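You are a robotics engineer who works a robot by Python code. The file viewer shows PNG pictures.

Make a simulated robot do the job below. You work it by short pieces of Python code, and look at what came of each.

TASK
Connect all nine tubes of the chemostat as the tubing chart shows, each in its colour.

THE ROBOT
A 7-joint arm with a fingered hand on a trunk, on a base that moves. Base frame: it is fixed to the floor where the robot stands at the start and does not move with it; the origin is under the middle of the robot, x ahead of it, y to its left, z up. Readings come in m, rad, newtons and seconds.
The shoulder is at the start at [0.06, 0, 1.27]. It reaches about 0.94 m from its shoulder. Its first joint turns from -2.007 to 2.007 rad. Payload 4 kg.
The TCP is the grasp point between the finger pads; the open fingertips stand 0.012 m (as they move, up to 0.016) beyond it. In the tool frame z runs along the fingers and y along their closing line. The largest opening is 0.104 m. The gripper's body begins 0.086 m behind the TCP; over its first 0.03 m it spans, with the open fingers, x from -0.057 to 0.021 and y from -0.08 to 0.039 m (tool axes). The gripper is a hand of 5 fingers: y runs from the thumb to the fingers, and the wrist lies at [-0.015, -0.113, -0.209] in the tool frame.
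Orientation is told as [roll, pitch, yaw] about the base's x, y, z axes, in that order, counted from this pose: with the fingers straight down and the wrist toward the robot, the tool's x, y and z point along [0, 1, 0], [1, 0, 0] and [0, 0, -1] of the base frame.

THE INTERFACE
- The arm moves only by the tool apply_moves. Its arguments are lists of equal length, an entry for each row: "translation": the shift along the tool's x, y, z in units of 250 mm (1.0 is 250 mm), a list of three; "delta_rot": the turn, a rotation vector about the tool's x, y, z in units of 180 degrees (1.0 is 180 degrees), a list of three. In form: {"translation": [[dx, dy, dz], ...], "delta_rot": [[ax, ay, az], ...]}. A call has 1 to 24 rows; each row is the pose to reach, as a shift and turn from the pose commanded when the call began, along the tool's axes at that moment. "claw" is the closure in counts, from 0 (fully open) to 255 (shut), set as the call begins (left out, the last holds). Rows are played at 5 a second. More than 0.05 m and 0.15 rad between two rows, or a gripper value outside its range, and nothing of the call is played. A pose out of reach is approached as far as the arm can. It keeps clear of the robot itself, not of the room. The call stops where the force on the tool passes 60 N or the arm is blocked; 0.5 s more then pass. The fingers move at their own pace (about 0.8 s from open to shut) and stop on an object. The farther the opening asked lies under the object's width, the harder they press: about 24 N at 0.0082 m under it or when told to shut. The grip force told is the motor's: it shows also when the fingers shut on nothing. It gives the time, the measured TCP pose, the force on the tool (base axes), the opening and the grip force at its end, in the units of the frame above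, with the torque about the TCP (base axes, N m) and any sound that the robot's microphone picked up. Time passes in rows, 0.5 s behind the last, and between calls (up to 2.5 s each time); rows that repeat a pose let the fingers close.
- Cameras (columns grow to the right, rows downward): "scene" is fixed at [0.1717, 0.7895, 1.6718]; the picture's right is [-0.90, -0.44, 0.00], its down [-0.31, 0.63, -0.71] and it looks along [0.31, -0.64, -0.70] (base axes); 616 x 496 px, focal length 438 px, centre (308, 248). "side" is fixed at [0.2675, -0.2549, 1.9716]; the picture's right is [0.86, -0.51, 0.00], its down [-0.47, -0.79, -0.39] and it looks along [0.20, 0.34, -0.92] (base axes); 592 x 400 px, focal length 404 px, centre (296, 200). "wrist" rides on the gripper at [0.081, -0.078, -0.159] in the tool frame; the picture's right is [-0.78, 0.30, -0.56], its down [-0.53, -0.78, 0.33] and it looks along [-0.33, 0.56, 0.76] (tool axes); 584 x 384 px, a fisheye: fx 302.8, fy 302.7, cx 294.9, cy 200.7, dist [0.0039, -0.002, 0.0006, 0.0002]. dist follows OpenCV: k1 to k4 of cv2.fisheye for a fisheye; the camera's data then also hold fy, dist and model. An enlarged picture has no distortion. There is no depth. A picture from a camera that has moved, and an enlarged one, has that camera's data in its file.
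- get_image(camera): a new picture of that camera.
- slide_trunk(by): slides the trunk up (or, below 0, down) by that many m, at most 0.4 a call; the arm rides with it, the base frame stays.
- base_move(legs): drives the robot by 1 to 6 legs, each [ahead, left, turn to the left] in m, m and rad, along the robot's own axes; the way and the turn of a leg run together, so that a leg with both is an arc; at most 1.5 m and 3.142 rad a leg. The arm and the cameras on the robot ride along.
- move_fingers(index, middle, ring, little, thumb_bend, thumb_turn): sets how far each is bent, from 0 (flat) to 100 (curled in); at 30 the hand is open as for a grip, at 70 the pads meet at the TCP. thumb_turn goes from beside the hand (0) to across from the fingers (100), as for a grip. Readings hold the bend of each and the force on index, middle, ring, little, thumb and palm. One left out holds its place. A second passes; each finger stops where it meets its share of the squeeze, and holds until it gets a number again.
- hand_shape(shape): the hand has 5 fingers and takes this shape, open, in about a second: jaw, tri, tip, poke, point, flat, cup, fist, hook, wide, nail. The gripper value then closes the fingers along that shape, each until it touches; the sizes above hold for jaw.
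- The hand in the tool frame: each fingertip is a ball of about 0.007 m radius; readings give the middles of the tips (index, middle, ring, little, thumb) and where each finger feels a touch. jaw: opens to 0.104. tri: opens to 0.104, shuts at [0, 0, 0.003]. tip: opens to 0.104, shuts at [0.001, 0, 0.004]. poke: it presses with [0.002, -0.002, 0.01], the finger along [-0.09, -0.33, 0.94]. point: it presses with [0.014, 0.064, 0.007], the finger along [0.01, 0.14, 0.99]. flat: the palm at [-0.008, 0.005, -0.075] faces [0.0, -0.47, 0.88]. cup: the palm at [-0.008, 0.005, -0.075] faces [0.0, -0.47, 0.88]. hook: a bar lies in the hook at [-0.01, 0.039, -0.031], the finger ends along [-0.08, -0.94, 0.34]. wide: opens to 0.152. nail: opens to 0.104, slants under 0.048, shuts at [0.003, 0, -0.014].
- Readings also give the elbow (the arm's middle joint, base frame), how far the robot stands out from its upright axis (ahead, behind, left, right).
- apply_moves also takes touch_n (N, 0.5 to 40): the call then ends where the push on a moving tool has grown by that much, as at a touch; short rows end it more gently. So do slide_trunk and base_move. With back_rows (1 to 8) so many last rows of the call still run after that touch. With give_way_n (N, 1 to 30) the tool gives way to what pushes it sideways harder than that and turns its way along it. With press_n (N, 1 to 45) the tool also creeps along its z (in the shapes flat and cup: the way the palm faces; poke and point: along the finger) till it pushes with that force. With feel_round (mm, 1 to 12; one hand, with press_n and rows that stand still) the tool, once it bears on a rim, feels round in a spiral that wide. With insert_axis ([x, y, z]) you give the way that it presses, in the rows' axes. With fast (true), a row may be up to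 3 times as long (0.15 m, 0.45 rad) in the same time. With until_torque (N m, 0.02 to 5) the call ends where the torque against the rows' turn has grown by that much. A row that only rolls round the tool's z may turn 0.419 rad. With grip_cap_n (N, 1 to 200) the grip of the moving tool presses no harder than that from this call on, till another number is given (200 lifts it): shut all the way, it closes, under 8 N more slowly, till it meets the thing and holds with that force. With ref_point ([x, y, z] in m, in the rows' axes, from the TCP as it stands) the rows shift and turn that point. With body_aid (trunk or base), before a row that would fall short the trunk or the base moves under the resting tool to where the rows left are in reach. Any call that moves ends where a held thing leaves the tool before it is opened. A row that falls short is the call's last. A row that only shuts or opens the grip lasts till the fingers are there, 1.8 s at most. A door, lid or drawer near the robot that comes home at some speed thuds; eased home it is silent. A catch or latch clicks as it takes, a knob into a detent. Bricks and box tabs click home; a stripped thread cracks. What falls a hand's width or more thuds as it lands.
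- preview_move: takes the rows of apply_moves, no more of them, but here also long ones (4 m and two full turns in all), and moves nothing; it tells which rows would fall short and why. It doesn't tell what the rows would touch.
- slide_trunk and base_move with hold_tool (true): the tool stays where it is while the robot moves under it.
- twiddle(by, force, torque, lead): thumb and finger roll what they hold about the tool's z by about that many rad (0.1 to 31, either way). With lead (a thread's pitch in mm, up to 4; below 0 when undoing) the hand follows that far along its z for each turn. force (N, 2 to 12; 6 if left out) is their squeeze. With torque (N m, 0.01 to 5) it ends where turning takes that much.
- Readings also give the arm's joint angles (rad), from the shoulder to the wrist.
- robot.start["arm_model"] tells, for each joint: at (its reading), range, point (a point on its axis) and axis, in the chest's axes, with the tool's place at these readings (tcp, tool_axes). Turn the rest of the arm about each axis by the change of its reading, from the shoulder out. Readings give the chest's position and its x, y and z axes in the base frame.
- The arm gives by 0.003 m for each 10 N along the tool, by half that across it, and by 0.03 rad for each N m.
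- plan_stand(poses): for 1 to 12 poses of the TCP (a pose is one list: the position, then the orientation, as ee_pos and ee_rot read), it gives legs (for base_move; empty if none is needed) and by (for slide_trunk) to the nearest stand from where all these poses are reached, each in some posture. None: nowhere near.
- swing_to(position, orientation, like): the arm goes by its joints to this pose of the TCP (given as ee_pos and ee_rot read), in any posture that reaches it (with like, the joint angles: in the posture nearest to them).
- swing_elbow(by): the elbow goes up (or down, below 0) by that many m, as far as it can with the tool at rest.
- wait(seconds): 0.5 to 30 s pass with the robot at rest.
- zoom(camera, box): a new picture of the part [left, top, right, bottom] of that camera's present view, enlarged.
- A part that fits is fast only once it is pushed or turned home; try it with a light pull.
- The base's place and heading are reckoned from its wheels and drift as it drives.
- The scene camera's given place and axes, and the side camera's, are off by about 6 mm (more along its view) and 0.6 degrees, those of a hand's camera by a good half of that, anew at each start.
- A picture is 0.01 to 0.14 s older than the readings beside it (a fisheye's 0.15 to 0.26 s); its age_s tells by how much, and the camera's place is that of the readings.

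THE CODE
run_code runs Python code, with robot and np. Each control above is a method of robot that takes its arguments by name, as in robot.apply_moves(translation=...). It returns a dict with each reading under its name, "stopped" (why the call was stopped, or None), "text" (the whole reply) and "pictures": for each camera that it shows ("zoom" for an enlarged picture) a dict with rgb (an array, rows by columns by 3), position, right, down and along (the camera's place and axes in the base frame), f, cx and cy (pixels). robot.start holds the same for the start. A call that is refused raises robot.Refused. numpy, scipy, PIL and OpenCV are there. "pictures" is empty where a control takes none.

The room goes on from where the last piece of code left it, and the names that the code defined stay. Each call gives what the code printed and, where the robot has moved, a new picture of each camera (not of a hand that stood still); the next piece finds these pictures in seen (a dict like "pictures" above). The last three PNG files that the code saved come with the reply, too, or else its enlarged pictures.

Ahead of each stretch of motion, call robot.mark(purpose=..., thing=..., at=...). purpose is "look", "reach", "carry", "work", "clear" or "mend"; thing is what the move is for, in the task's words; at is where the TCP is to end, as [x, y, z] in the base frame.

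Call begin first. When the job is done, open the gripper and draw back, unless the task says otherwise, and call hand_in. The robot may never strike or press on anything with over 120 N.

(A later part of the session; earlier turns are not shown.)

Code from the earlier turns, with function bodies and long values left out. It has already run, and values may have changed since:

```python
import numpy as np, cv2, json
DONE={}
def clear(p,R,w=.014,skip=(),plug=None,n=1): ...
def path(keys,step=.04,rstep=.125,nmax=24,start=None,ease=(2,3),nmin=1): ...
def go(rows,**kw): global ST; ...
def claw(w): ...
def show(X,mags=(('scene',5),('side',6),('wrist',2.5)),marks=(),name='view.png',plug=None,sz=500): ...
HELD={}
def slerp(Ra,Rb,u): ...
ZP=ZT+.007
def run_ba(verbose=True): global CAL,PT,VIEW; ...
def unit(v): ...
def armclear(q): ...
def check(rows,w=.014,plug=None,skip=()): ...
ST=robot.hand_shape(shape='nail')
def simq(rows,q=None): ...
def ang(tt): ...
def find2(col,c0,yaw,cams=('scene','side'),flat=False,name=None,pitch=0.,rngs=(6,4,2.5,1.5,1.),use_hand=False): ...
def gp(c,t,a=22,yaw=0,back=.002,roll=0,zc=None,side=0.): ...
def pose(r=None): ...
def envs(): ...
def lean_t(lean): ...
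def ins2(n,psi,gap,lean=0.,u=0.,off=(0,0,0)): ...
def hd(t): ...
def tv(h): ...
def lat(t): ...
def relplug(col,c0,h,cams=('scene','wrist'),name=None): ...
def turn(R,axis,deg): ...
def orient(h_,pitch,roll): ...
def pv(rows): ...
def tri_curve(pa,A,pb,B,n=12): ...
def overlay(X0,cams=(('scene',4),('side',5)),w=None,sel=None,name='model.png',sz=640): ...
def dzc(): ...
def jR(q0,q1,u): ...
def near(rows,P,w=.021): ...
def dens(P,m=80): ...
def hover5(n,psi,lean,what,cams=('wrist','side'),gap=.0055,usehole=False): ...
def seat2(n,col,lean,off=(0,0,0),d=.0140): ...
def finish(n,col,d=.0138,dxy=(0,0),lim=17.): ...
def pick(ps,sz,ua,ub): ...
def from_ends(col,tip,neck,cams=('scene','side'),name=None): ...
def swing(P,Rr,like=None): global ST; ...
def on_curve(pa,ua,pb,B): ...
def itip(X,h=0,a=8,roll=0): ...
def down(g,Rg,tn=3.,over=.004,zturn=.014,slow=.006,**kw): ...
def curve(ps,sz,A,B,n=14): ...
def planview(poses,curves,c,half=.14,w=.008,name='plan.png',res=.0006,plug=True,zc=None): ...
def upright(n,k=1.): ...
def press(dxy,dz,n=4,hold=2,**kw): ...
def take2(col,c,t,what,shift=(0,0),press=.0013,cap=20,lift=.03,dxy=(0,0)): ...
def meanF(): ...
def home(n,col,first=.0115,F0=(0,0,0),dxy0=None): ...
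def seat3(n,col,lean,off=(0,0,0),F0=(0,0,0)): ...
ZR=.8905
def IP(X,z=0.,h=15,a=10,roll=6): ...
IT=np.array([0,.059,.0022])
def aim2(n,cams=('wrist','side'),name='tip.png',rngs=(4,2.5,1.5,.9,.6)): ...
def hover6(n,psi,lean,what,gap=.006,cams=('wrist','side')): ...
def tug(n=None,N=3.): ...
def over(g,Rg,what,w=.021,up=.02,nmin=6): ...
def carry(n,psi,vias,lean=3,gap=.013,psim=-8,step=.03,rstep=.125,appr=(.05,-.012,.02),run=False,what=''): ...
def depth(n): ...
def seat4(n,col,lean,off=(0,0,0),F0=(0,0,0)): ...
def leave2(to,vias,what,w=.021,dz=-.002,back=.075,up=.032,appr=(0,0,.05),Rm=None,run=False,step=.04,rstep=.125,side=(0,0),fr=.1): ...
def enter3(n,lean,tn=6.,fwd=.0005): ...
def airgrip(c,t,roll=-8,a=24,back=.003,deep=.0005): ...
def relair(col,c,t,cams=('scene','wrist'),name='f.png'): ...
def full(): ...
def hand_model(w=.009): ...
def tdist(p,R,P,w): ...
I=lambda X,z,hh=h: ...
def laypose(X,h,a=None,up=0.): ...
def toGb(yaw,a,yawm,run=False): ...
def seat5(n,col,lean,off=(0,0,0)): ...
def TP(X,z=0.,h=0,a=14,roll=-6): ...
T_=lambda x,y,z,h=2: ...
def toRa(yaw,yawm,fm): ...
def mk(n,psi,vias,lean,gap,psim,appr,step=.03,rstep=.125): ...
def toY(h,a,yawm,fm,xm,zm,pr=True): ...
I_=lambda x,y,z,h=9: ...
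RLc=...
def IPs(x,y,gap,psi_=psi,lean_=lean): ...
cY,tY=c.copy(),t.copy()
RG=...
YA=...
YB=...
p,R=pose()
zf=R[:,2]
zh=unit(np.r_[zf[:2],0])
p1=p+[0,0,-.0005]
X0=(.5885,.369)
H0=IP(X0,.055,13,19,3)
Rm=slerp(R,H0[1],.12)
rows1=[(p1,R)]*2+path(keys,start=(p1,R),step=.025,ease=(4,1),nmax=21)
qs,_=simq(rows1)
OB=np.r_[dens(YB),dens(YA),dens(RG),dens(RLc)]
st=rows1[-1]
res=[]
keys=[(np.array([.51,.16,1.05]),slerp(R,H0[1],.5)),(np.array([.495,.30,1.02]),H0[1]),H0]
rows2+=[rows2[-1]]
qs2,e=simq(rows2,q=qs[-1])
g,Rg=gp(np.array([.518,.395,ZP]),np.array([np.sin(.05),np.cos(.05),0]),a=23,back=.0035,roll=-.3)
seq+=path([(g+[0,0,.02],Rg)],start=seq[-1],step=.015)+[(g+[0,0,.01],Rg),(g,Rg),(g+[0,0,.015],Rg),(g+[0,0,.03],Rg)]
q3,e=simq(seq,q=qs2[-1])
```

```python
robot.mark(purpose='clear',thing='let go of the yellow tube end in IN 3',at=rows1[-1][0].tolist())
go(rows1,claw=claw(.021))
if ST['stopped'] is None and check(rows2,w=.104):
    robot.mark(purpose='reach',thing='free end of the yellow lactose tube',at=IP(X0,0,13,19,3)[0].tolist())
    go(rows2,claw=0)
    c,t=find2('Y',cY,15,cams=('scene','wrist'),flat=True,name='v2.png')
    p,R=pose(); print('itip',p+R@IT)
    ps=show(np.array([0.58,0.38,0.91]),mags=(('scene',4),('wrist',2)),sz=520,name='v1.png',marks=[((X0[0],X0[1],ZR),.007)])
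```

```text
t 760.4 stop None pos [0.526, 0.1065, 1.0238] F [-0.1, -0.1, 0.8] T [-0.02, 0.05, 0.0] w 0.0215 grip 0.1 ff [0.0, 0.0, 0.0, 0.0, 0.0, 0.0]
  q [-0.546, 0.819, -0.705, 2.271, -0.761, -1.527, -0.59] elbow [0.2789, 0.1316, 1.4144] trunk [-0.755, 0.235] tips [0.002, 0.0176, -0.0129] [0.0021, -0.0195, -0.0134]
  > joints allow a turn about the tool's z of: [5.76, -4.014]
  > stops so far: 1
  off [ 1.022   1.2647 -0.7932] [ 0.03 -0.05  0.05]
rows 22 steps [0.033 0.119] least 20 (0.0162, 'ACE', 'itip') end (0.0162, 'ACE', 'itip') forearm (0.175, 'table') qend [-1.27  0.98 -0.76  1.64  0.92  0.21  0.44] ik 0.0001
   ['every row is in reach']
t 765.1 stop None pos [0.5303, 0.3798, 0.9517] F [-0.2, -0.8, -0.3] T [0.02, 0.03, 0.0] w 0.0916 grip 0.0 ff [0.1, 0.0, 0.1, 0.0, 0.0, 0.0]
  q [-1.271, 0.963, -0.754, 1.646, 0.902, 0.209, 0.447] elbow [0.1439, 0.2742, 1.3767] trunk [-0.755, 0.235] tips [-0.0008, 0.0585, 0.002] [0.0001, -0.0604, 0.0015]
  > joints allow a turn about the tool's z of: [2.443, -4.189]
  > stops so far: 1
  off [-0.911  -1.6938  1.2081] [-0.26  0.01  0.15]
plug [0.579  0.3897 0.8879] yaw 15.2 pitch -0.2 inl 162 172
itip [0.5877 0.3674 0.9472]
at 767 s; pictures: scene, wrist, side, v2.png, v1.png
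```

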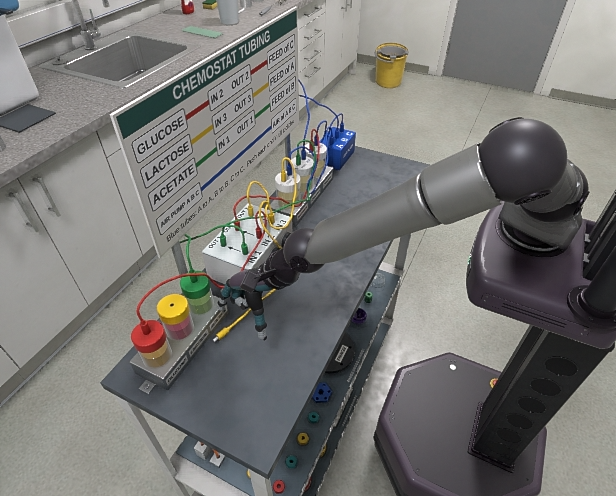

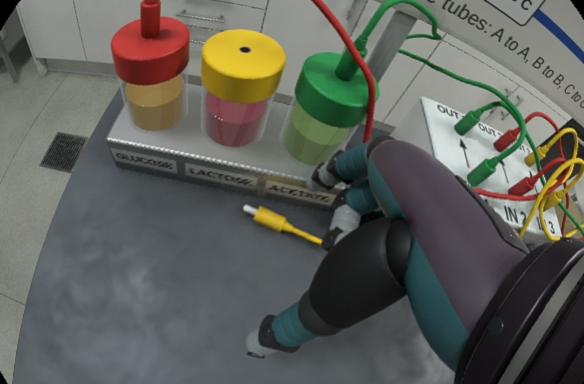

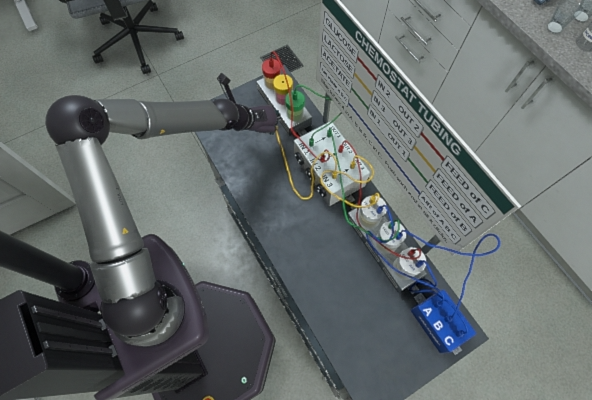

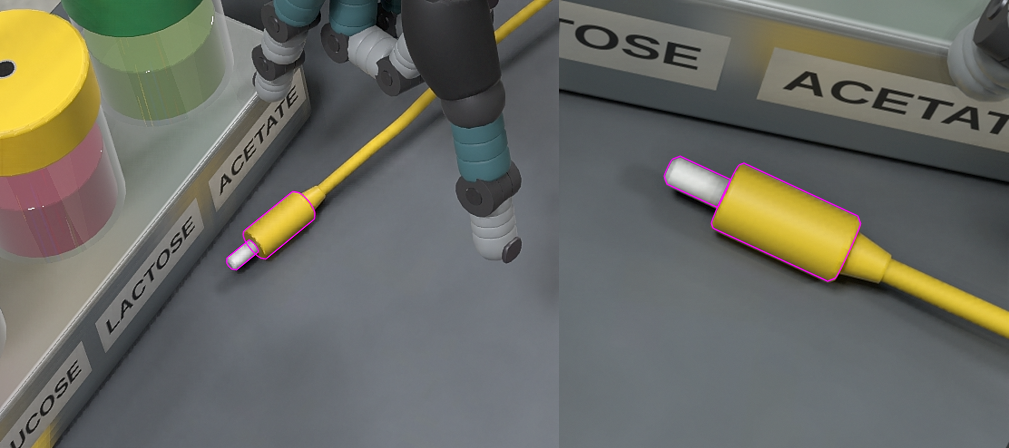

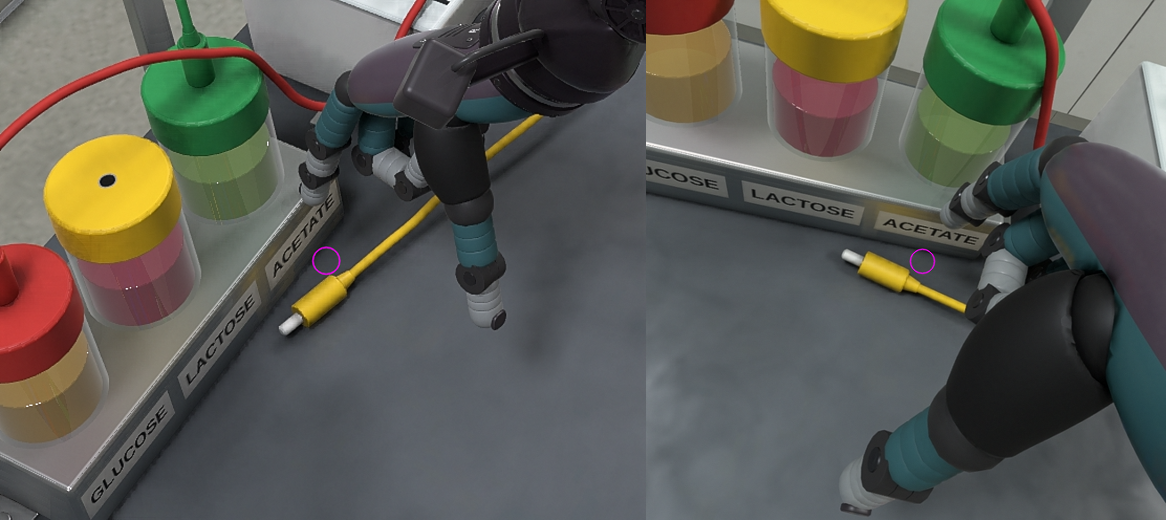

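```python
rows=[IP(X0,z,13,19,3) for z in(.048,.038,.028,.019,.011,.005,.001,0)]
robot.mark(purpose='reach',thing='free end of the yellow lactose tube',at=rows[-1][0].tolist())
rk=[IP(X,0,h,19,3) for X,h in(((.585,.374),13),((.580,.380),13),((.574,.385),12),((.567,.388),11),((.560,.390),10),((.553,.391),9),((.546,.392),8),((.539,.393),7),((.533,.3935),6),((.529,.394),6),((.528,.394),6),((.531,.394),6),((.533,.394),6))]
rows+=rk
if check(rows,w=.104):
    go(rows,touch_n=6)
    p,R=pose(); print('itip',p+R@IT)
    ps=show(np.array([0.53,0.39,0.89]),mags=(('scene',4),('wrist',2)),sz=520,name='v1.png')
```

```text
rows 21 steps [0.01  0.017] least 7 (0.0029, 'table', 'itip') end (0.0029, 'table', 'itip') forearm (0.153, 'pump') qend [-1.15  0.94 -0.43  1.73  0.86 -0.06  0.34] ik 0.0001
   ['every row is in reach']
t 774.0 stop None pos [0.4743, 0.4009, 0.8939] F [-0.2, 0.3, 0.1] T [0.0, -0.02, 0.0] w 0.0916 grip 0.1 ff [0.0, 0.0, 0.0, 0.0, 0.1, 0.0]
  q [-1.154, 0.942, -0.429, 1.733, 0.857, -0.061, 0.349] elbow [0.1738, 0.2597, 1.383] trunk [-0.755, 0.235] tips [-0.0008, 0.0585, 0.002] [0.0001, -0.0604, 0.0015]
  > joints allow a turn about the tool's z of: [2.618, -1.222]
  > stops so far: 1
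  off [-0.1388  1.1467 -1.363 ] [-0.02  0.14 -0.19]
itip [0.5331 0.3949 0.8894]
at 774 s; pictures: scene, wrist, side, v1.png
```

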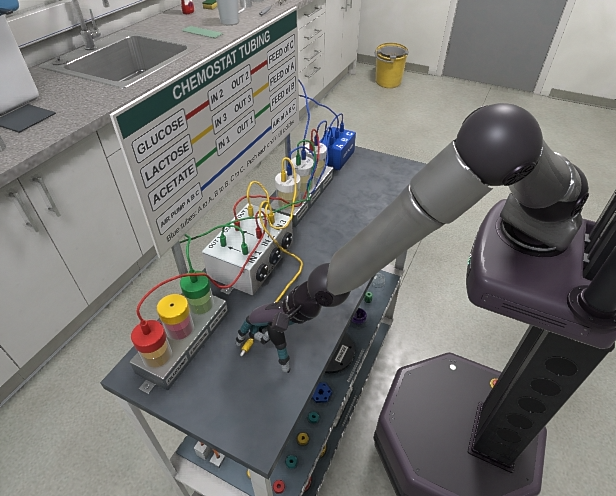

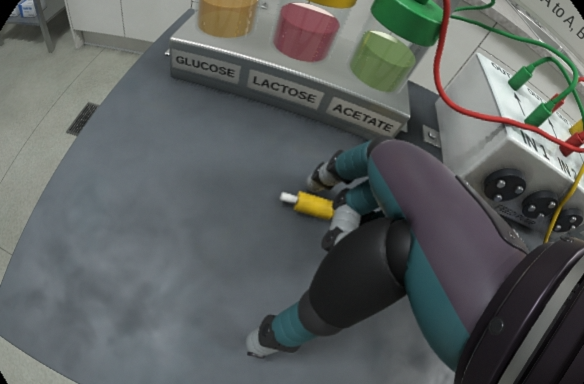

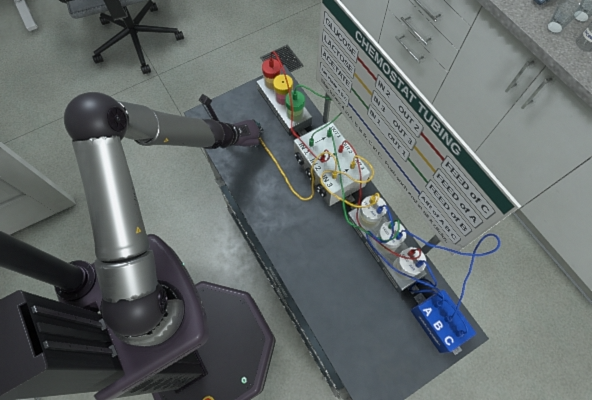

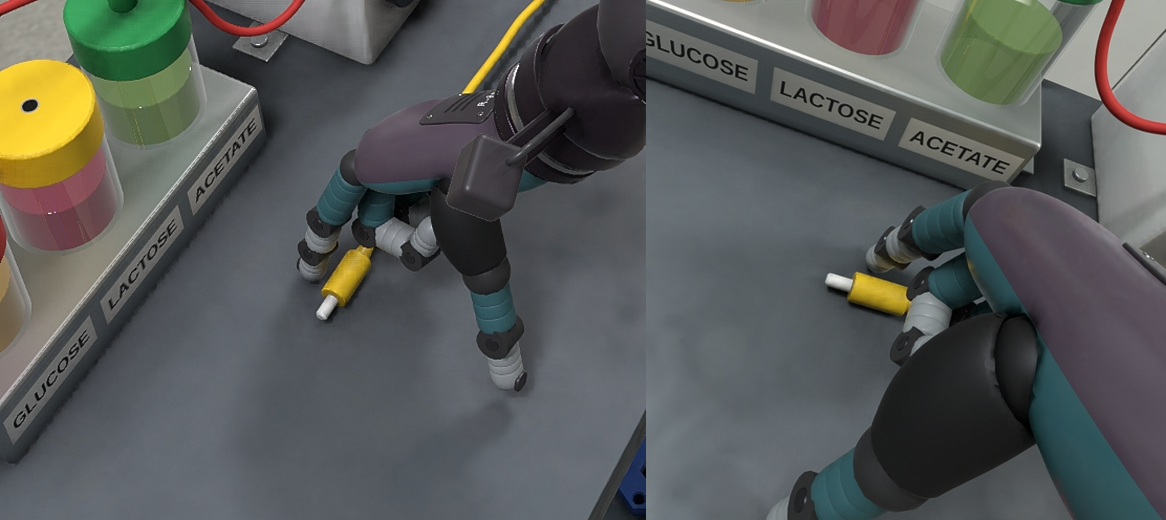

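```python
c,t=find2('Y',(.517,.394),0,cams=('scene','wrist'),flat=True,name='v2.png')
p,R=pose(); it=p+R@IT; print('gap finger-plug',((it-c)@lat(t))*1000, 'along',(it-c)@t*1000)
g,Rg=gp(c,t,a=23,yaw=0,back=.0035,roll=-.3); print(g,clear(g+[0,0,.012],Rg,.021,n=3,skip=('table',)))
```

```text
plug [0.5148 0.3925 0.8881] yaw -1.3 pitch 0.3 inl 157 163
gap finger-plug 18.334743248976235 along 1.9709953526702555
[0.5157 0.3929 0.874 ] [(0.0288, 'rackL', 'iPIP'), (0.0399, 'ACE', 'iPIP'), (0.0486, 'pump', 'lMCP')]
at 776 s; pictures: v2.png
```

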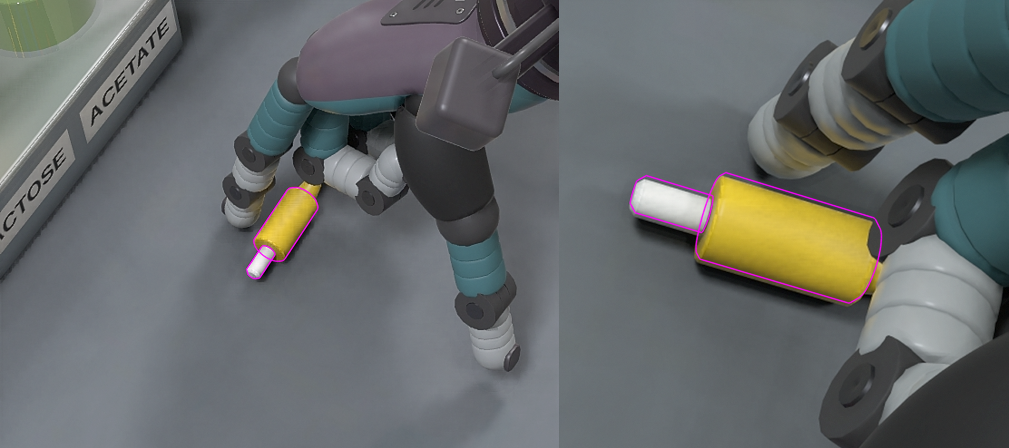

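```python
p,R=pose(); hov=g+[0,0,.02]
m=(p+(hov-p)*.72+[0,0,.004],slerp(R,Rg,.7))
r1=path([m],step=.014,rstep=.06,ease=(1,0),nmin=3)
r2=path([(hov,Rg)],start=m,step=.008,rstep=.05,ease=(0,1),nmin=3); r2+=[r2[-1]]*2
if check(r1,w=.104):
    robot.mark(purpose='reach',thing='free end of the yellow lactose tube',at=g.tolist())
    go(r1); go(r2,claw=claw(.021))
    c,t=relplug('Y',c,hd(t),name='v2.png')
```

```text
rows 3 steps [0.012 0.045] least 0 (0.0029, 'table', 'itip') end (0.0077, 'table', 'itip') forearm (0.147, 'table') qend [-0.85  0.91 -0.14  1.72  0.62 -0.21  0.3 ] ik 0.0
   ['every row is in reach']
t 779.7 stop None pos [0.5023, 0.396, 0.8974] F [-0.5, 0.5, 0.1] T [-0.02, -0.02, -0.01] w 0.0916 grip 0.2 ff [0.0, 0.0, 0.0, 0.1, 0.0, 0.1]
  q [-0.841, 0.908, -0.131, 1.721, 0.602, -0.213, 0.309] elbow [0.2433, 0.2047, 1.3896] trunk [-0.755, 0.235] tips [-0.0008, 0.0585, 0.002] [0.0001, -0.0604, 0.0015]
  > joints allow a turn about the tool's z of: [2.793, -1.047]
  > stops so far: 1
  off [-1.1756  0.2921 -0.5819] [0.05 0.01 0.22]
t 781.5 stop None pos [0.5171, 0.3938, 0.8935] F [-0.4, 0.2, 0.1] T [-0.01, 0.02, 0.01] w 0.0242 grip 8.8 ff [0.1, 0.1, 0.0, 0.0, 0.0, 0.0]
  q [-0.728, 0.927, -0.028, 1.705, 0.485, -0.264, 0.318] elbow [0.2676, 0.1855, 1.3866] trunk [-0.755, 0.235] tips [0.0018, 0.018, -0.0142] [0.0012, -0.0204, -0.015]
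  > mean force: [0.11, -0.15, -0.02]
  > joints allow a turn about the tool's z of: [2.793, -1.047]
  > stops so far: 1
  off [ 1.1454  0.8091 -0.0854] [ 0.23  0.01 -0.04]
plug [0.5151 0.3923 0.8874] yaw -1.4 pitch 0.2 inl 148 157
wrist says [-0.4  0.6 -0.1] heading -1.4 inl 75 79
pinch vs plug: along -3.0 lat 1.2 up 20.4  dh -0.0
at 782 s; pictures: scene, wrist, side, v2.png
```

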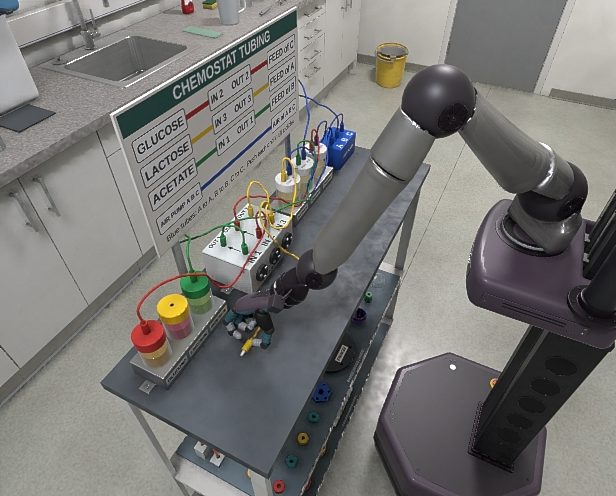

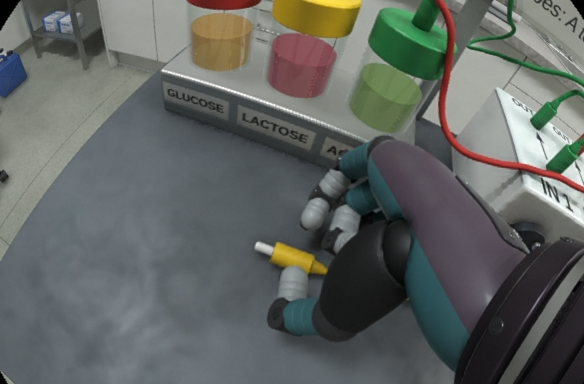

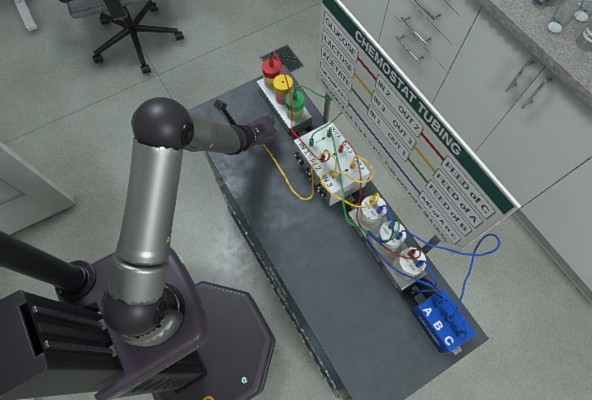

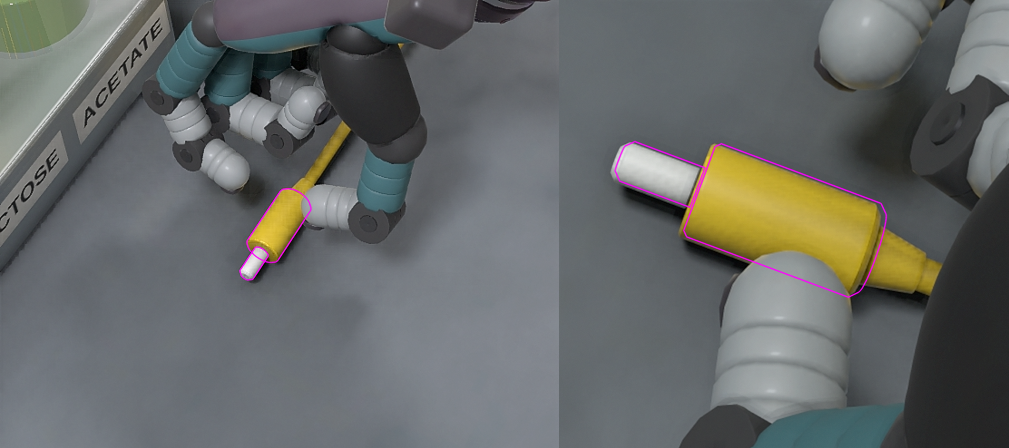

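```python
g,Rg=gp(c,t,a=23,yaw=0,back=.0035,roll=-.3)
robot.mark(purpose='reach',thing='free end of the yellow lactose tube',at=g.tolist())
down(g,Rg)
c,t=relair('Y',c,t)
```

```text
t 783.8 stop stopped in row 9: the force on the tool changed by as much as was asked; the commanded pose now lies on the row's line, as far along as the tool got pos [0.515, 0.3934, 0.8734] F [1.1, 0.8, 0.4] T [0.01, 0.03, -0.01] w 0.0213 grip 0.0 ff [0.5, 0.1, 0.0, 0.0, 0.5, 0.0]
  q [-0.724, 0.974, -0.019, 1.691, 0.478, -0.295, 0.319] elbow [0.273, 0.1902, 1.3735] trunk [-0.756, 0.234] tips [0.003, 0.0182, -0.0128] [0.002, -0.0193, -0.0148]
  > touch: [[-0.0019, 0.0141, -0.007], -, -, -, [-0.0027, -0.0206, -0.0086]]
  > joints allow a turn about the tool's z of: [2.793, -1.047]
  > stops so far: 1
  > stopped in row 9: the force on the tool changed by as much as was asked; the commanded pose now lies on the row's line, as far along as the tool got
  off [-0.5986 -0.0253  4.6509] [-0.14 -0.16 -0.06]
plug [0.5147 0.3927 0.8882] yaw -1.1 pitch 0.2 inl 151 168
plug in tool mm [3.4 0.2 1.4] a,side (np.float64(22.8), np.float64(0.2))
at 784 s; pictures: scene, wrist, side, f.png
```

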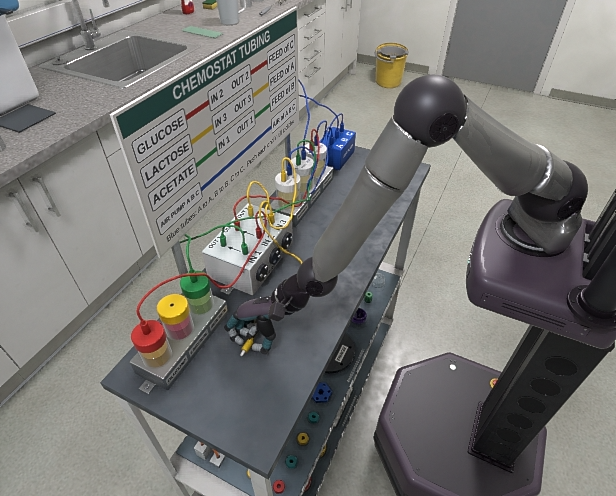

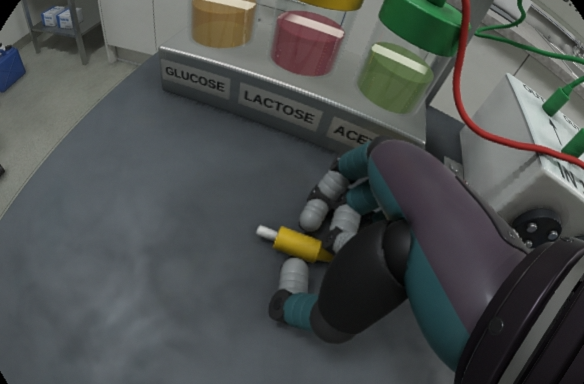

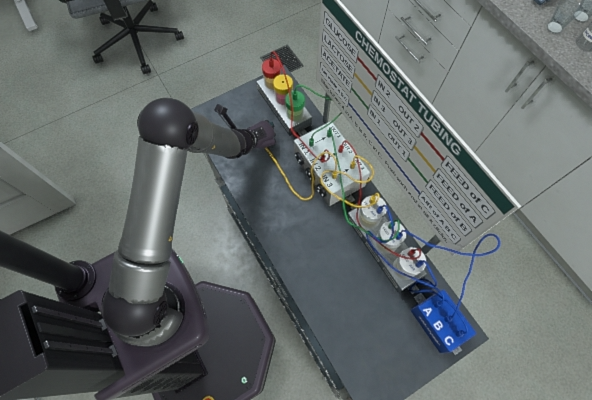

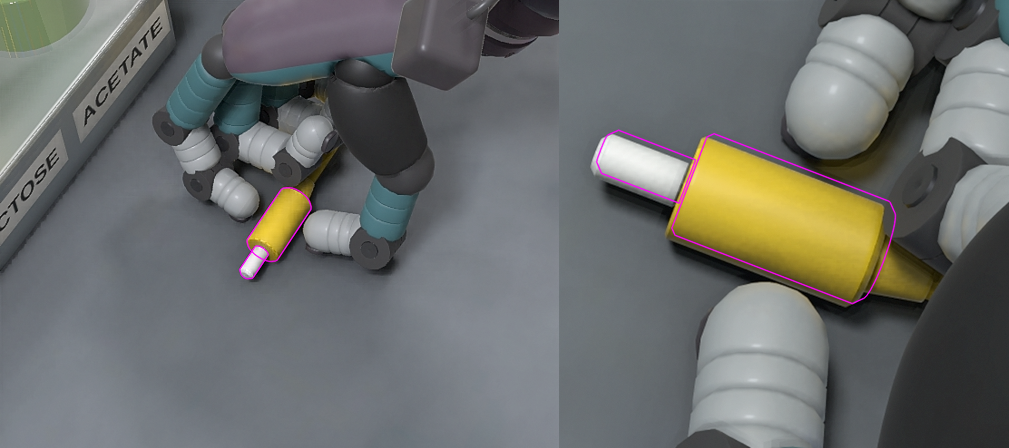

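```python
take2('Y',c,t,'free end of the yellow lactose tube',press=.002,cap=20,lift=.035,dxy=(-.004,0))
print(HELD,ang(HELD['t']))
```

```text
t 785.4 stop None pos [0.516, 0.3923, 0.873] F [0.3, -0.2, 3.2] T [-0.05, 0.03, 0.03] w 0.0078 grip 20.2 ff [19.4, 0.1, 0.0, 0.1, 18.3, 0.0]
  q [-0.721, 0.977, -0.017, 1.691, 0.475, -0.298, 0.321] elbow [0.2771, 0.1933, 1.369] trunk [-0.756, 0.234] tips [0.0039, 0.0085, -0.0141] [0.003, -0.0132, -0.0159]
  > mean force: [-0.35, -0.3, 2.96]
  > touch: [[0.0033, 0.0066, -0.0123], -, -, -, [0.0034, -0.0082, -0.0139]]
  > joints allow a turn about the tool's z of: [2.793, -1.047]
  > stops so far: 1
  off [ 0.3151 -0.8593  1.1763] [ 0.   -0.03 -0.02]
t 787.2 stop None pos [0.5134, 0.393, 0.9073] F [-0.5, -0.5, -0.4] T [-0.03, -0.02, 0.01] w 0.0067 grip 9.2 ff [8.6, 0.0, 0.0, 0.1, 8.7, 0.1]
  q [-0.757, 0.888, -0.059, 1.728, 0.515, -0.241, 0.304] elbow [0.2563, 0.188, 1.3924] trunk [-0.756, 0.234] tips [0.0031, 0.01, -0.0127] [0.0041, -0.0129, -0.015]
  > touch: [[0.0027, 0.0048, -0.0142], -, -, -, [0.0039, -0.0087, -0.0149]]
  > joints allow a turn about the tool's z of: [2.793, -1.047]
  > stops so far: 1
  off [ 1.5202  0.1538 -1.1012] [-0.01  0.05 -0.03]
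held [  5.3  -1.5 -11.9] a,side (np.float64(24.0), np.float64(-1.2)) pinch at -2.5 miss [ 0.4  0.1 -0.9] inl 56 64 shift [[-0.0, 0.0]] | world tip [0.5107 0.4169 0.92  ] tilt [-2.5 57.2]
{'c': array([ 0.0053, -0.0015, -0.0119]), 't': array([ 0.9132, -0.0218,  0.4069]), 'col': 'Y', 'cw': array([ 0.6491, -0.3906,  0.9915]), 'tw': array([-0.0238, -0.1139, -0.9932])} (np.float64(24.0), np.float64(-1.2))
at 787 s; pictures: scene, wrist, side, held.png
```

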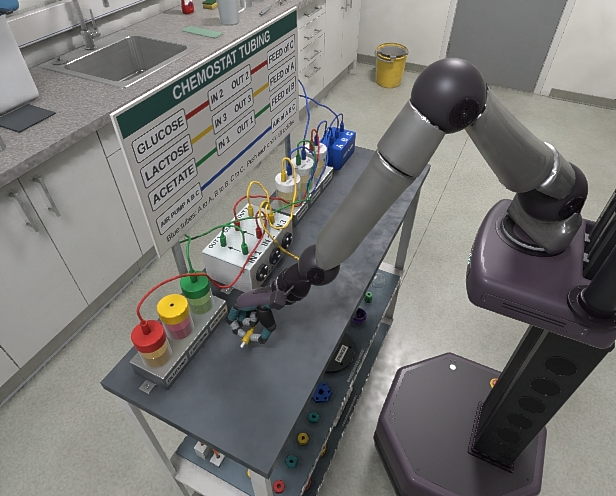

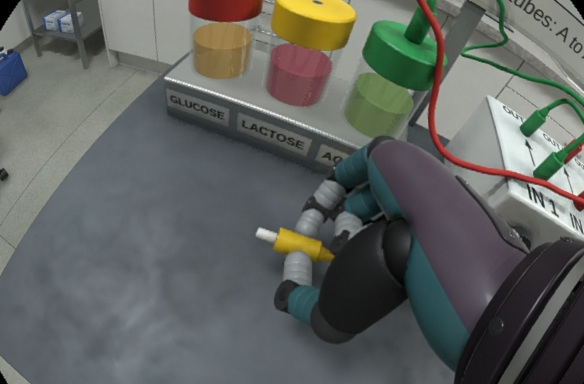

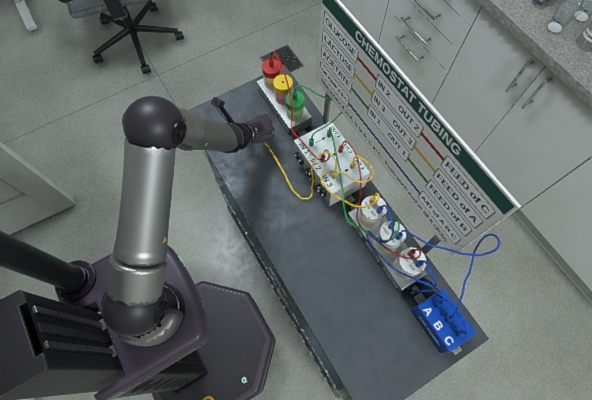

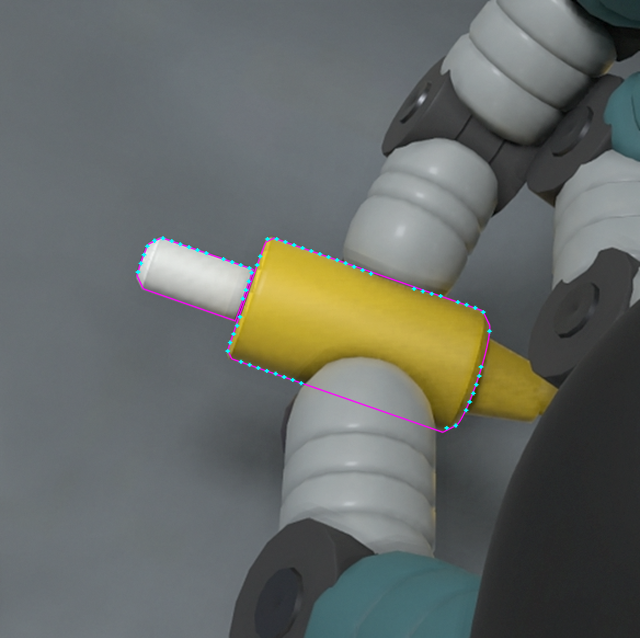

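```python
for psi in (-5,0,3,6,9,12,15):
  print(psi,[clear(*ins2('LAC',psi,-.013,lean,1),.021,n=3,skip=('LAC',)) for lean in (3,)])
pl=(HELD['c'],HELD['t']); res=[]
for psim in (0,10,20,30):
  for vias in ([((.505,.40,.97),.35),((.53,.42,1.04),1.0)],[((.50,.40,.98),.5),((.54,.425,1.05),1.2)],[((.51,.40,.96),.25),((.53,.42,1.03),.8)]):
    rows=mk('LAC',5,vias,3,.012,psim,(.05,-.0,.012))
    qs,e=simq(rows); dq=np.abs(np.diff(np.r_[[ST['joint angles']],qs],axis=0))
    res.append((dq.sum().round(2),dq.max().round(2),psim,vias,len(rows),qs[-1].round(2),min(clear(*r,.008,plug=pl) for r in rows[1:]),round(e,4)))
for r in sorted(res,key=lambda r:r[0]): print(r)
```

```text
-5 [[(0.0079, 'plugGLU', 'iPIP'), (0.0086, 'ACE', 'tIP'), (0.009, 'GLU', 'iDIP')]]
0 [[(0.0084, 'ACE', 'tIP'), (0.009, 'GLU', 'iDIP'), (0.0119, 'plugGLU', 'iPIP')]]
3 [[(0.0084, 'ACE', 'tIP'), (0.0091, 'GLU', 'iDIP'), (0.0141, 'plugACE', 'tIP')]]
6 [[(0.0084, 'ACE', 'tIP'), (0.0092, 'GLU', 'iDIP'), (0.0125, 'plugACE', 'tIP')]]
9 [[(0.0084, 'ACE', 'tIP'), (0.0093, 'GLU', 'iDIP'), (0.0109, 'plugACE', 'tIP')]]
12 [[(0.0084, 'ACE', 'tIP'), (0.0095, 'plugACE', 'tIP'), (0.0096, 'GLU', 'iDIP')]]
15 [[(0.0072, 'plugACE', 'tIP'), (0.0084, 'ACE', 'tIP'), (0.0099, 'GLU', 'iDIP')]]
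(np.float64(3.88), np.float64(0.09), 20, [((0.51, 0.4, 0.96), 0.25), ((0.53, 0.42, 1.03), 0.8)], 23, array([-0.89,  0.95, -0.41,  1.43, -0.48, -0.52, -0.56]), (0.012, 'LAC', 'ptip'), np.float64(0.0001))
(np.float64(3.96), np.float64(0.09), 10, [((0.51, 0.4, 0.96), 0.25), ((0.53, 0.42, 1.03), 0.8)], 22, array([-0.92,  0.96, -0.44,  1.43, -0.49, -0.53, -0.52]), (0.012, 'LAC', 'ptip'), np.float64(0.0))
(np.float64(4.17), np.float64(0.09), 30, [((0.51, 0.4, 0.96), 0.25), ((0.53, 0.42, 1.03), 0.8)], 23, array([-0.87,  0.95, -0.37,  1.43, -0.48, -0.51, -0.6 ]), (0.012, 'LAC', 'ptip'), np.float64(0.0001))
(np.float64(4.25), np.float64(0.12), 0, [((0.51, 0.4, 0.96), 0.25), ((0.53, 0.42, 1.03), 0.8)], 22, array([-0.94,  0.97, -0.47,  1.43, -0.5 , -0.54, -0.49]), (0.012, 'LAC', 'ptip'), np.float64(0.0))
(np.float64(4.38), np.float64(0.1), 10, [((0.505, 0.4, 0.97), 0.35), ((0.53, 0.42, 1.04), 1.0)], 24, array([-0.92,  0.96, -0.45,  1.43, -0.49, -0.53, -0.52]), (0.012, 'LAC', 'ptip'), np.float64(0.0))
(np.float64(4.39), np.float64(0.09), 10, [((0.5, 0.4, 0.98), 0.5), ((0.54, 0.425, 1.05), 1.2)], 24, array([-0.92,  0.96, -0.45,  1.43, -0.49, -0.53, -0.52]), (0.012, 'LAC', 'ptip'), np.float64(0.0001))
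(np.float64(4.39), np.float64(0.1), 20, [((0.5, 0.4, 0.98), 0.5), ((0.54, 0.425, 1.05), 1.2)], 24, array([-0.9 ,  0.96, -0.42,  1.43, -0.49, -0.52, -0.54]), (0.012, 'LAC', 'ptip'), np.float64(0.0001))
(np.float64(4.46), np.float64(0.1), 20, [((0.505, 0.4, 0.97), 0.35), ((0.53, 0.42, 1.04), 1.0)], 24, array([-0.9 ,  0.95, -0.41,  1.43, -0.49, -0.52, -0.55]), (0.012, 'LAC', 'ptip'), np.float64(0.0001))
(np.float64(4.64), np.float64(0.11), 0, [((0.5, 0.4, 0.98), 0.5), ((0.54, 0.425, 1.05), 1.2)], 23, array([-0.94,  0.97, -0.48,  1.43, -0.5 , -0.54, -0.49]), (0.012, 'LAC', 'ptip'), np.float64(0.0))
(np.float64(4.67), np.float64(0.11), 0, [((0.505, 0.4, 0.97), 0.35), ((0.53, 0.42, 1.04), 1.0)], 23, array([-0.94,  0.97, -0.48,  1.43, -0.5 , -0.54, -0.48]), (0.012, 'LAC', 'ptip'), np.float64(0.0))
(np.float64(4.72), np.float64(0.11), 30, [((0.5, 0.4, 0.98), 0.5), ((0.54, 0.425, 1.05), 1.2)], 24, array([-0.88,  0.95, -0.39,  1.43, -0.48, -0.51, -0.58]), (0.012, 'LAC', 'ptip'), np.float64(0.0001))
(np.float64(4.89), np.float64(0.14), 30, [((0.505, 0.4, 0.97), 0.35), ((0.53, 0.42, 1.04), 1.0)], 24, array([-0.87,  0.95, -0.37,  1.43, -0.48, -0.51, -0.59]), (0.012, 'LAC', 'ptip'), np.float64(0.0001))
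at 787 s; pictures: none, as the robot has not moved
```

```python
rows=mk('LAC',5,[((.51,.40,.96),.25),((.53,.42,1.03),.8)],3,.012,12,(.05,0,.012))
print([int(clear(*r,.008,plug=pl)[0]*1000) for r in rows]); print([tdist(*r,dens(RG),.008)[0] for r in rows])
if check(rows,w=.008,plug=pl):
    robot.mark(purpose='carry',thing='yellow tube end to the LACTOSE bottle',at=rows[-1][0].tolist())
    go(rows)
    if ST['width']>.004:
        e=aim2('LAC',cams=('wrist','scene','side'))
        ps=show(np.array([0.63,0.43,1.03]),mags=(('scene',3.5),('side',5)),marks=[(PT['LAC'],.004)],sz=560,name='v1.png')
```

```text
[36, 43, 54, 60, 62, 64, 66, 70, 76, 78, 80, 82, 83, 82, 77, 66, 45, 22, 16, 13, 12, 12]
[51, 55, 62, 65, 68, 72, 74, 76, 79, 83, 88, 92, 93, 92, 90, 79, 56, 30, 9, -4, -6, -6]
rows 22 steps [0.029 0.123] least 20 (0.012, 'LAC', 'ptip') end (0.012, 'LAC', 'ptip') forearm (0.131, 'neckACE') qend [-0.91  0.96 -0.43  1.43 -0.49 -0.53 -0.53] ik 0.0
   ['every row is in reach']
t 791.8 stop None pos [0.6548, 0.4419, 1.0417] F [-0.1, -0.1, -0.7] T [0.02, -0.02, -0.04] w 0.0063 grip 9.5 ff [8.9, 0.0, 0.1, 0.0, 8.7, 0.1]
  q [-0.909, 0.948, -0.428, 1.442, -0.494, -0.527, -0.532] elbow [0.2351, 0.2242, 1.3774] trunk [-0.756, 0.234] tips [0.0052, 0.0084, -0.0134] [0.0041, -0.0129, -0.015]
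  > touch: [[0.004, 0.0052, -0.0135], -, -, -, [0.0028, -0.008, -0.0145]]
  > joints allow a turn about the tool's z of: [6.283, -0.349]
  > stops so far: 1
  off [-1.8621 -0.2843  0.6221] [ 0.11  0.34 -0.01]
held [  5.8  -1.4 -11.5] a,side (np.float64(19.5), np.float64(-3.1)) pinch at -3.1 miss [ 0.5 -0.1 -1.3] inl 60 69 shift [[-0.0, 0.0]] | world tip [0.639  0.4378 1.0174] tilt [-7.6 -2.3]
all views: moved [ 0.2 -0.1  1.4] points [72, 0, 24] inl 81 96 shift [[-1.2, -0.6], [0.0, -0.0], [0.1, -0.1]]
a,side (np.float64(20.5), np.float64(-2.6)) tip to port mm [  3.    0.9 -13.8] tilt [-6.6 -1.8]
at 792 s; pictures: scene, wrist, side, tip.png, v1.png
```

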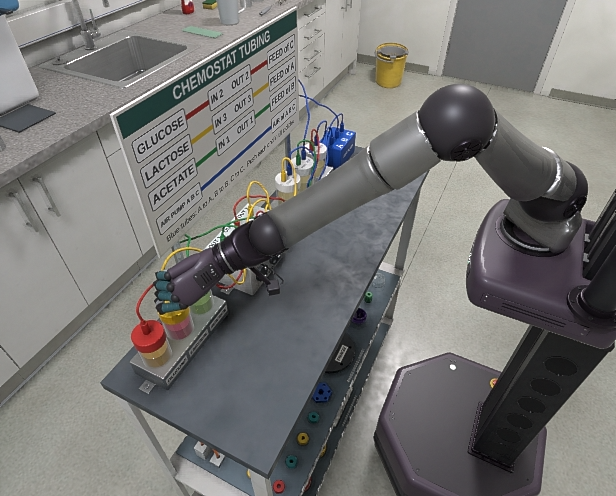

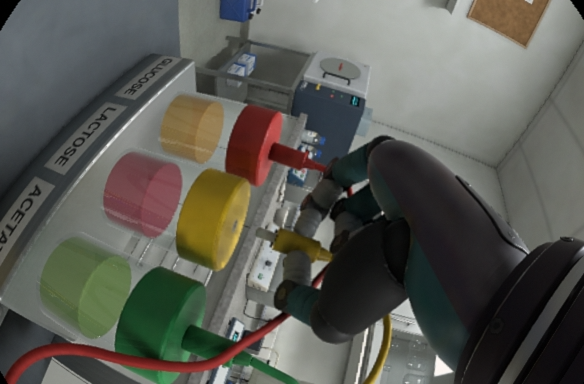

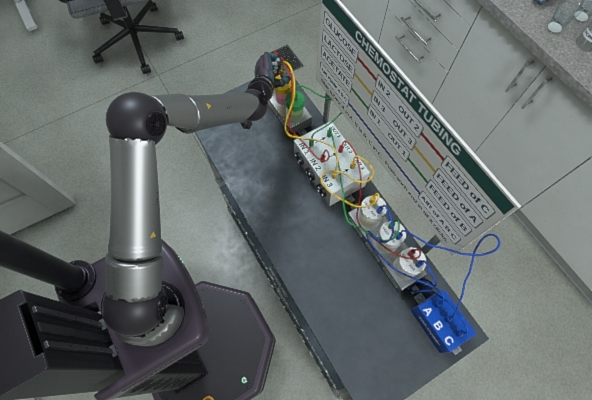

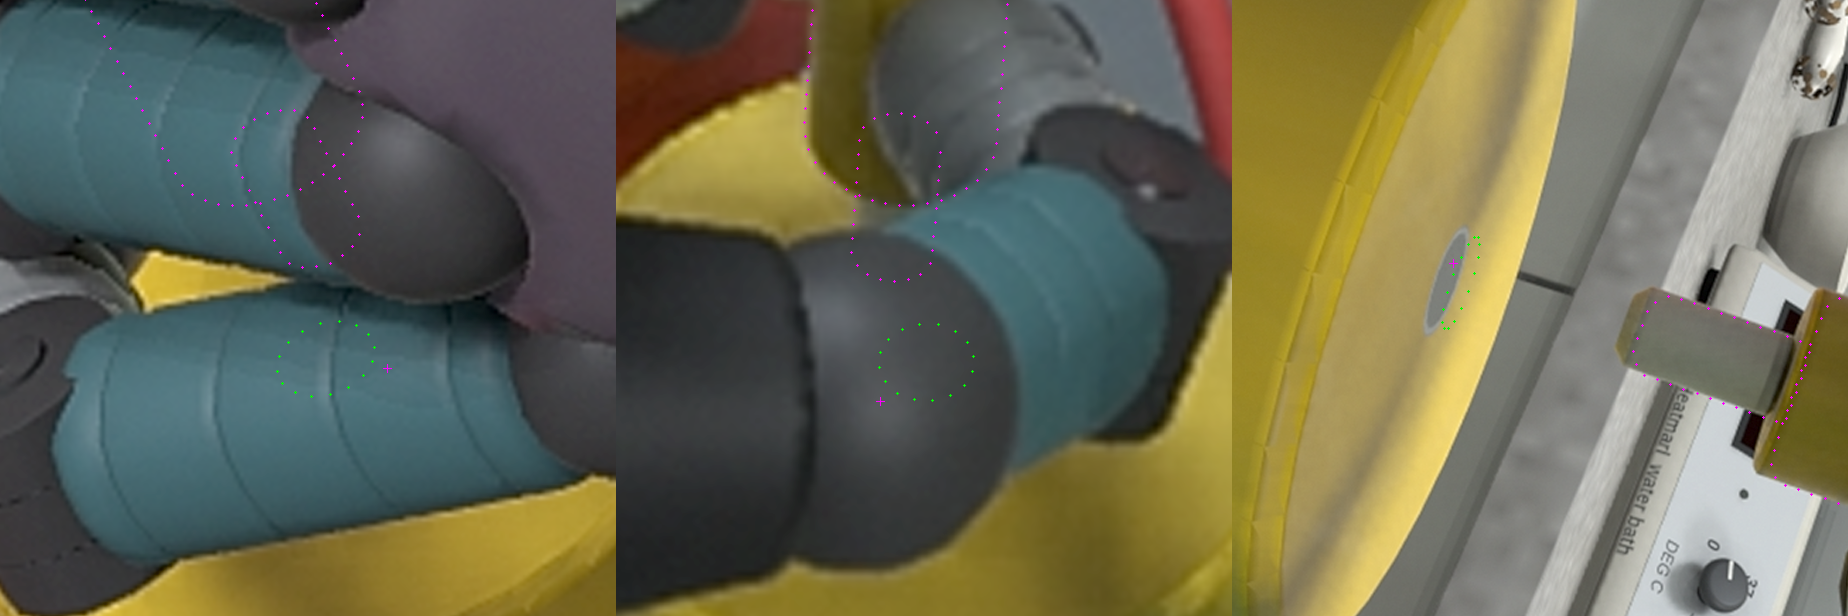

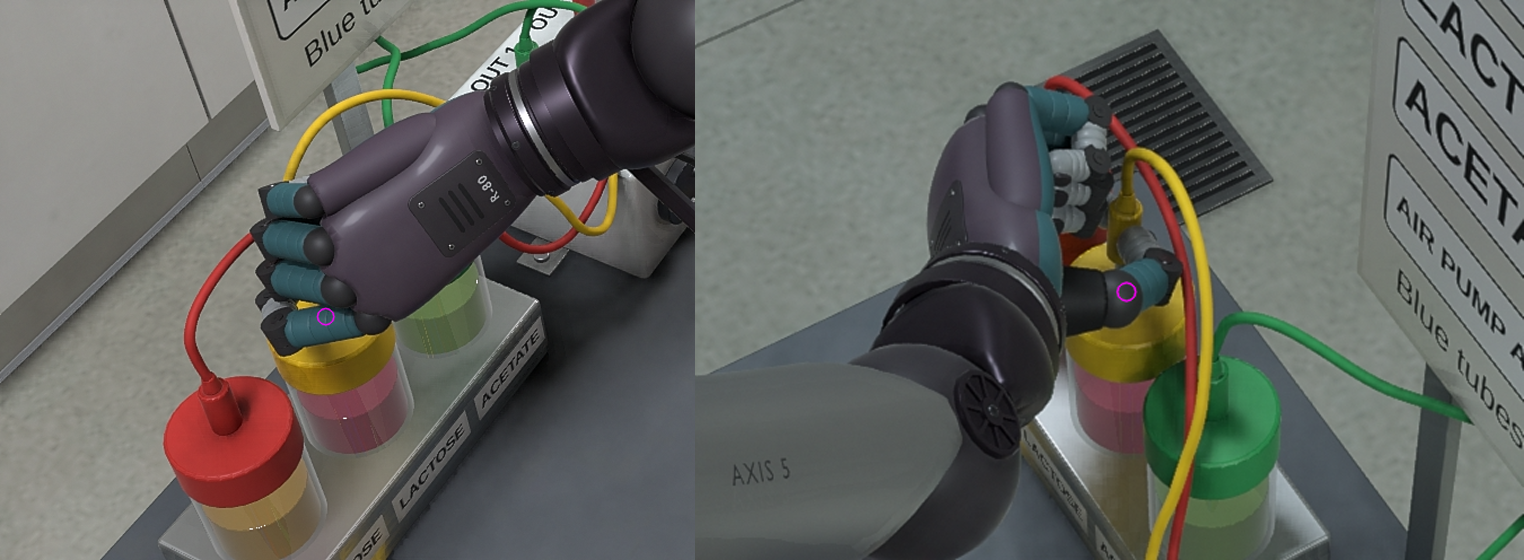

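```python
ok=seat5('LAC','Y',3); print(ok,DONE,len(DONE))
```

```text
t 794.3 stop stopped in row 9: the force on the tool changed by as much as was asked; the commanded pose now lies on the row's line, as far along as the tool got pos [0.6552, 0.443, 1.0218] F [0.0, -0.7, 2.7] T [-0.03, 0.04, 0.02] w 0.0059 grip 20.0 ff [18.7, 0.0, 0.1, 0.1, 18.3, 0.0]
  q [-0.965, 1.033, -0.503, 1.456, -0.326, -0.653, -0.627] elbow [0.2309, 0.2481, 1.354] trunk [-0.757, 0.233] tips [0.0037, 0.0086, -0.0142] [0.0023, -0.0137, -0.0149]
  > touch: [[0.0046, 0.005, -0.013], -, -, -, [0.0028, -0.0077, -0.0138]]
  > joints allow a turn about the tool's z of: [5.585, -0.524]
  > stops so far: 1
  > stopped in row 9: the force on the tool changed by as much as was asked; the commanded pose now lies on the row's line, as far along as the tool got
  off [-0.0445  1.4646  3.7415] [-0.02 -0.21  0.02]
depth mm 7.1
t 796.0 stop None pos [0.6547, 0.4414, 1.0134] F [0.3, -0.1, 9.0] T [0.01, 0.16, 0.0] w 0.0058 grip 22.4 ff [21.2, 0.0, 0.0, 0.0, 20.6, 0.0]
  q [-0.963, 1.054, -0.501, 1.452, -0.309, -0.672, -0.635] elbow [0.2348, 0.2492, 1.3473] trunk [-0.757, 0.233] tips [0.0046, 0.0101, -0.0134] [-0.0003, -0.0122, -0.0159]
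  > mean force: [-0.38, -0.28, 10.09]
  > touch: [[0.0037, 0.0053, -0.0129], -, -, -, [0.0022, -0.0088, -0.0142]]
  > joints allow a turn about the tool's z of: [5.585, -0.524]
  > heard: snap
  > stops so far: 1
  off [-0.6441 -1.0686  5.1055] [ 0.33 -0.17  0.12]
  sank 8.0 ['heard: snap']
t 797.4 stop None pos [0.6559, 0.4409, 1.0158] F [-1.2, -0.9, 0.0] T [-0.02, 0.01, 0.07] w 0.006 grip 14.4 ff [11.7, 0.1, 0.0, 0.0, 12.8, 0.0]
  q [-0.962, 1.045, -0.501, 1.454, -0.319, -0.661, -0.632] elbow [0.2348, 0.2491, 1.3526] trunk [-0.757, 0.233] tips [0.0046, 0.0101, -0.0134] [0.0035, -0.0131, -0.0145]
  > touch: [[0.0028, 0.0052, -0.0134], -, -, -, [0.0033, -0.0085, -0.0148]]
  > joints allow a turn about the tool's z of: [5.585, -0.524]
  > stops so far: 1
  off [ 2.0504 -0.6168 -6.2329] [-0.29  0.14 -0.15]
t 798.5 stop None pos [0.6557, 0.4417, 1.0154] F [-1.4, -0.9, -5.6] T [-0.03, -0.05, 0.01] w 0.0052 grip 21.7 ff [15.6, 0.1, 0.1, 0.0, 16.7, 0.0]
  q [-0.963, 1.044, -0.503, 1.456, -0.318, -0.661, -0.634] elbow [0.2292, 0.2502, 1.3521] trunk [-0.757, 0.233] tips [0.0046, 0.0101, -0.0134] [0.0035, -0.0131, -0.0145]
  > touch: [[0.0036, 0.0052, -0.013], -, -, -, [0.0041, -0.0078, -0.014]]
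  > joints allow a turn about the tool's z of: [5.585, -0.524]
  > stops so far: 1
  off [ 0.2735  0.0183 -2.4235] [-0.1 -0.1 -0. ]
pull N -5.6
snapped True {'PC': 'B', 'AC': 'B', 'FC': 'R', 'ACE': 'G', 'AB': 'B', 'PB': 'B', 'OUT2': 'R', 'FB': 'G', 'AA': 'B', 'FA': 'Y', 'OUT3': 'Y', 'PA': 'B', 'OUT1': 'G', 'IN1': 'G', 'IN2': 'R', 'GLU': 'R', 'IN3': 'Y', 'LAC': 'Y'}
True {'PC': 'B', 'AC': 'B', 'FC': 'R', 'ACE': 'G', 'AB': 'B', 'PB': 'B', 'OUT2': 'R', 'FB': 'G', 'AA': 'B', 'FA': 'Y', 'OUT3': 'Y', 'PA': 'B', 'OUT1': 'G', 'IN1': 'G', 'IN2': 'R', 'GLU': 'R', 'IN3': 'Y', 'LAC': 'Y'} 18
at 798 s; pictures: scene, wrist, side, tip.png
```

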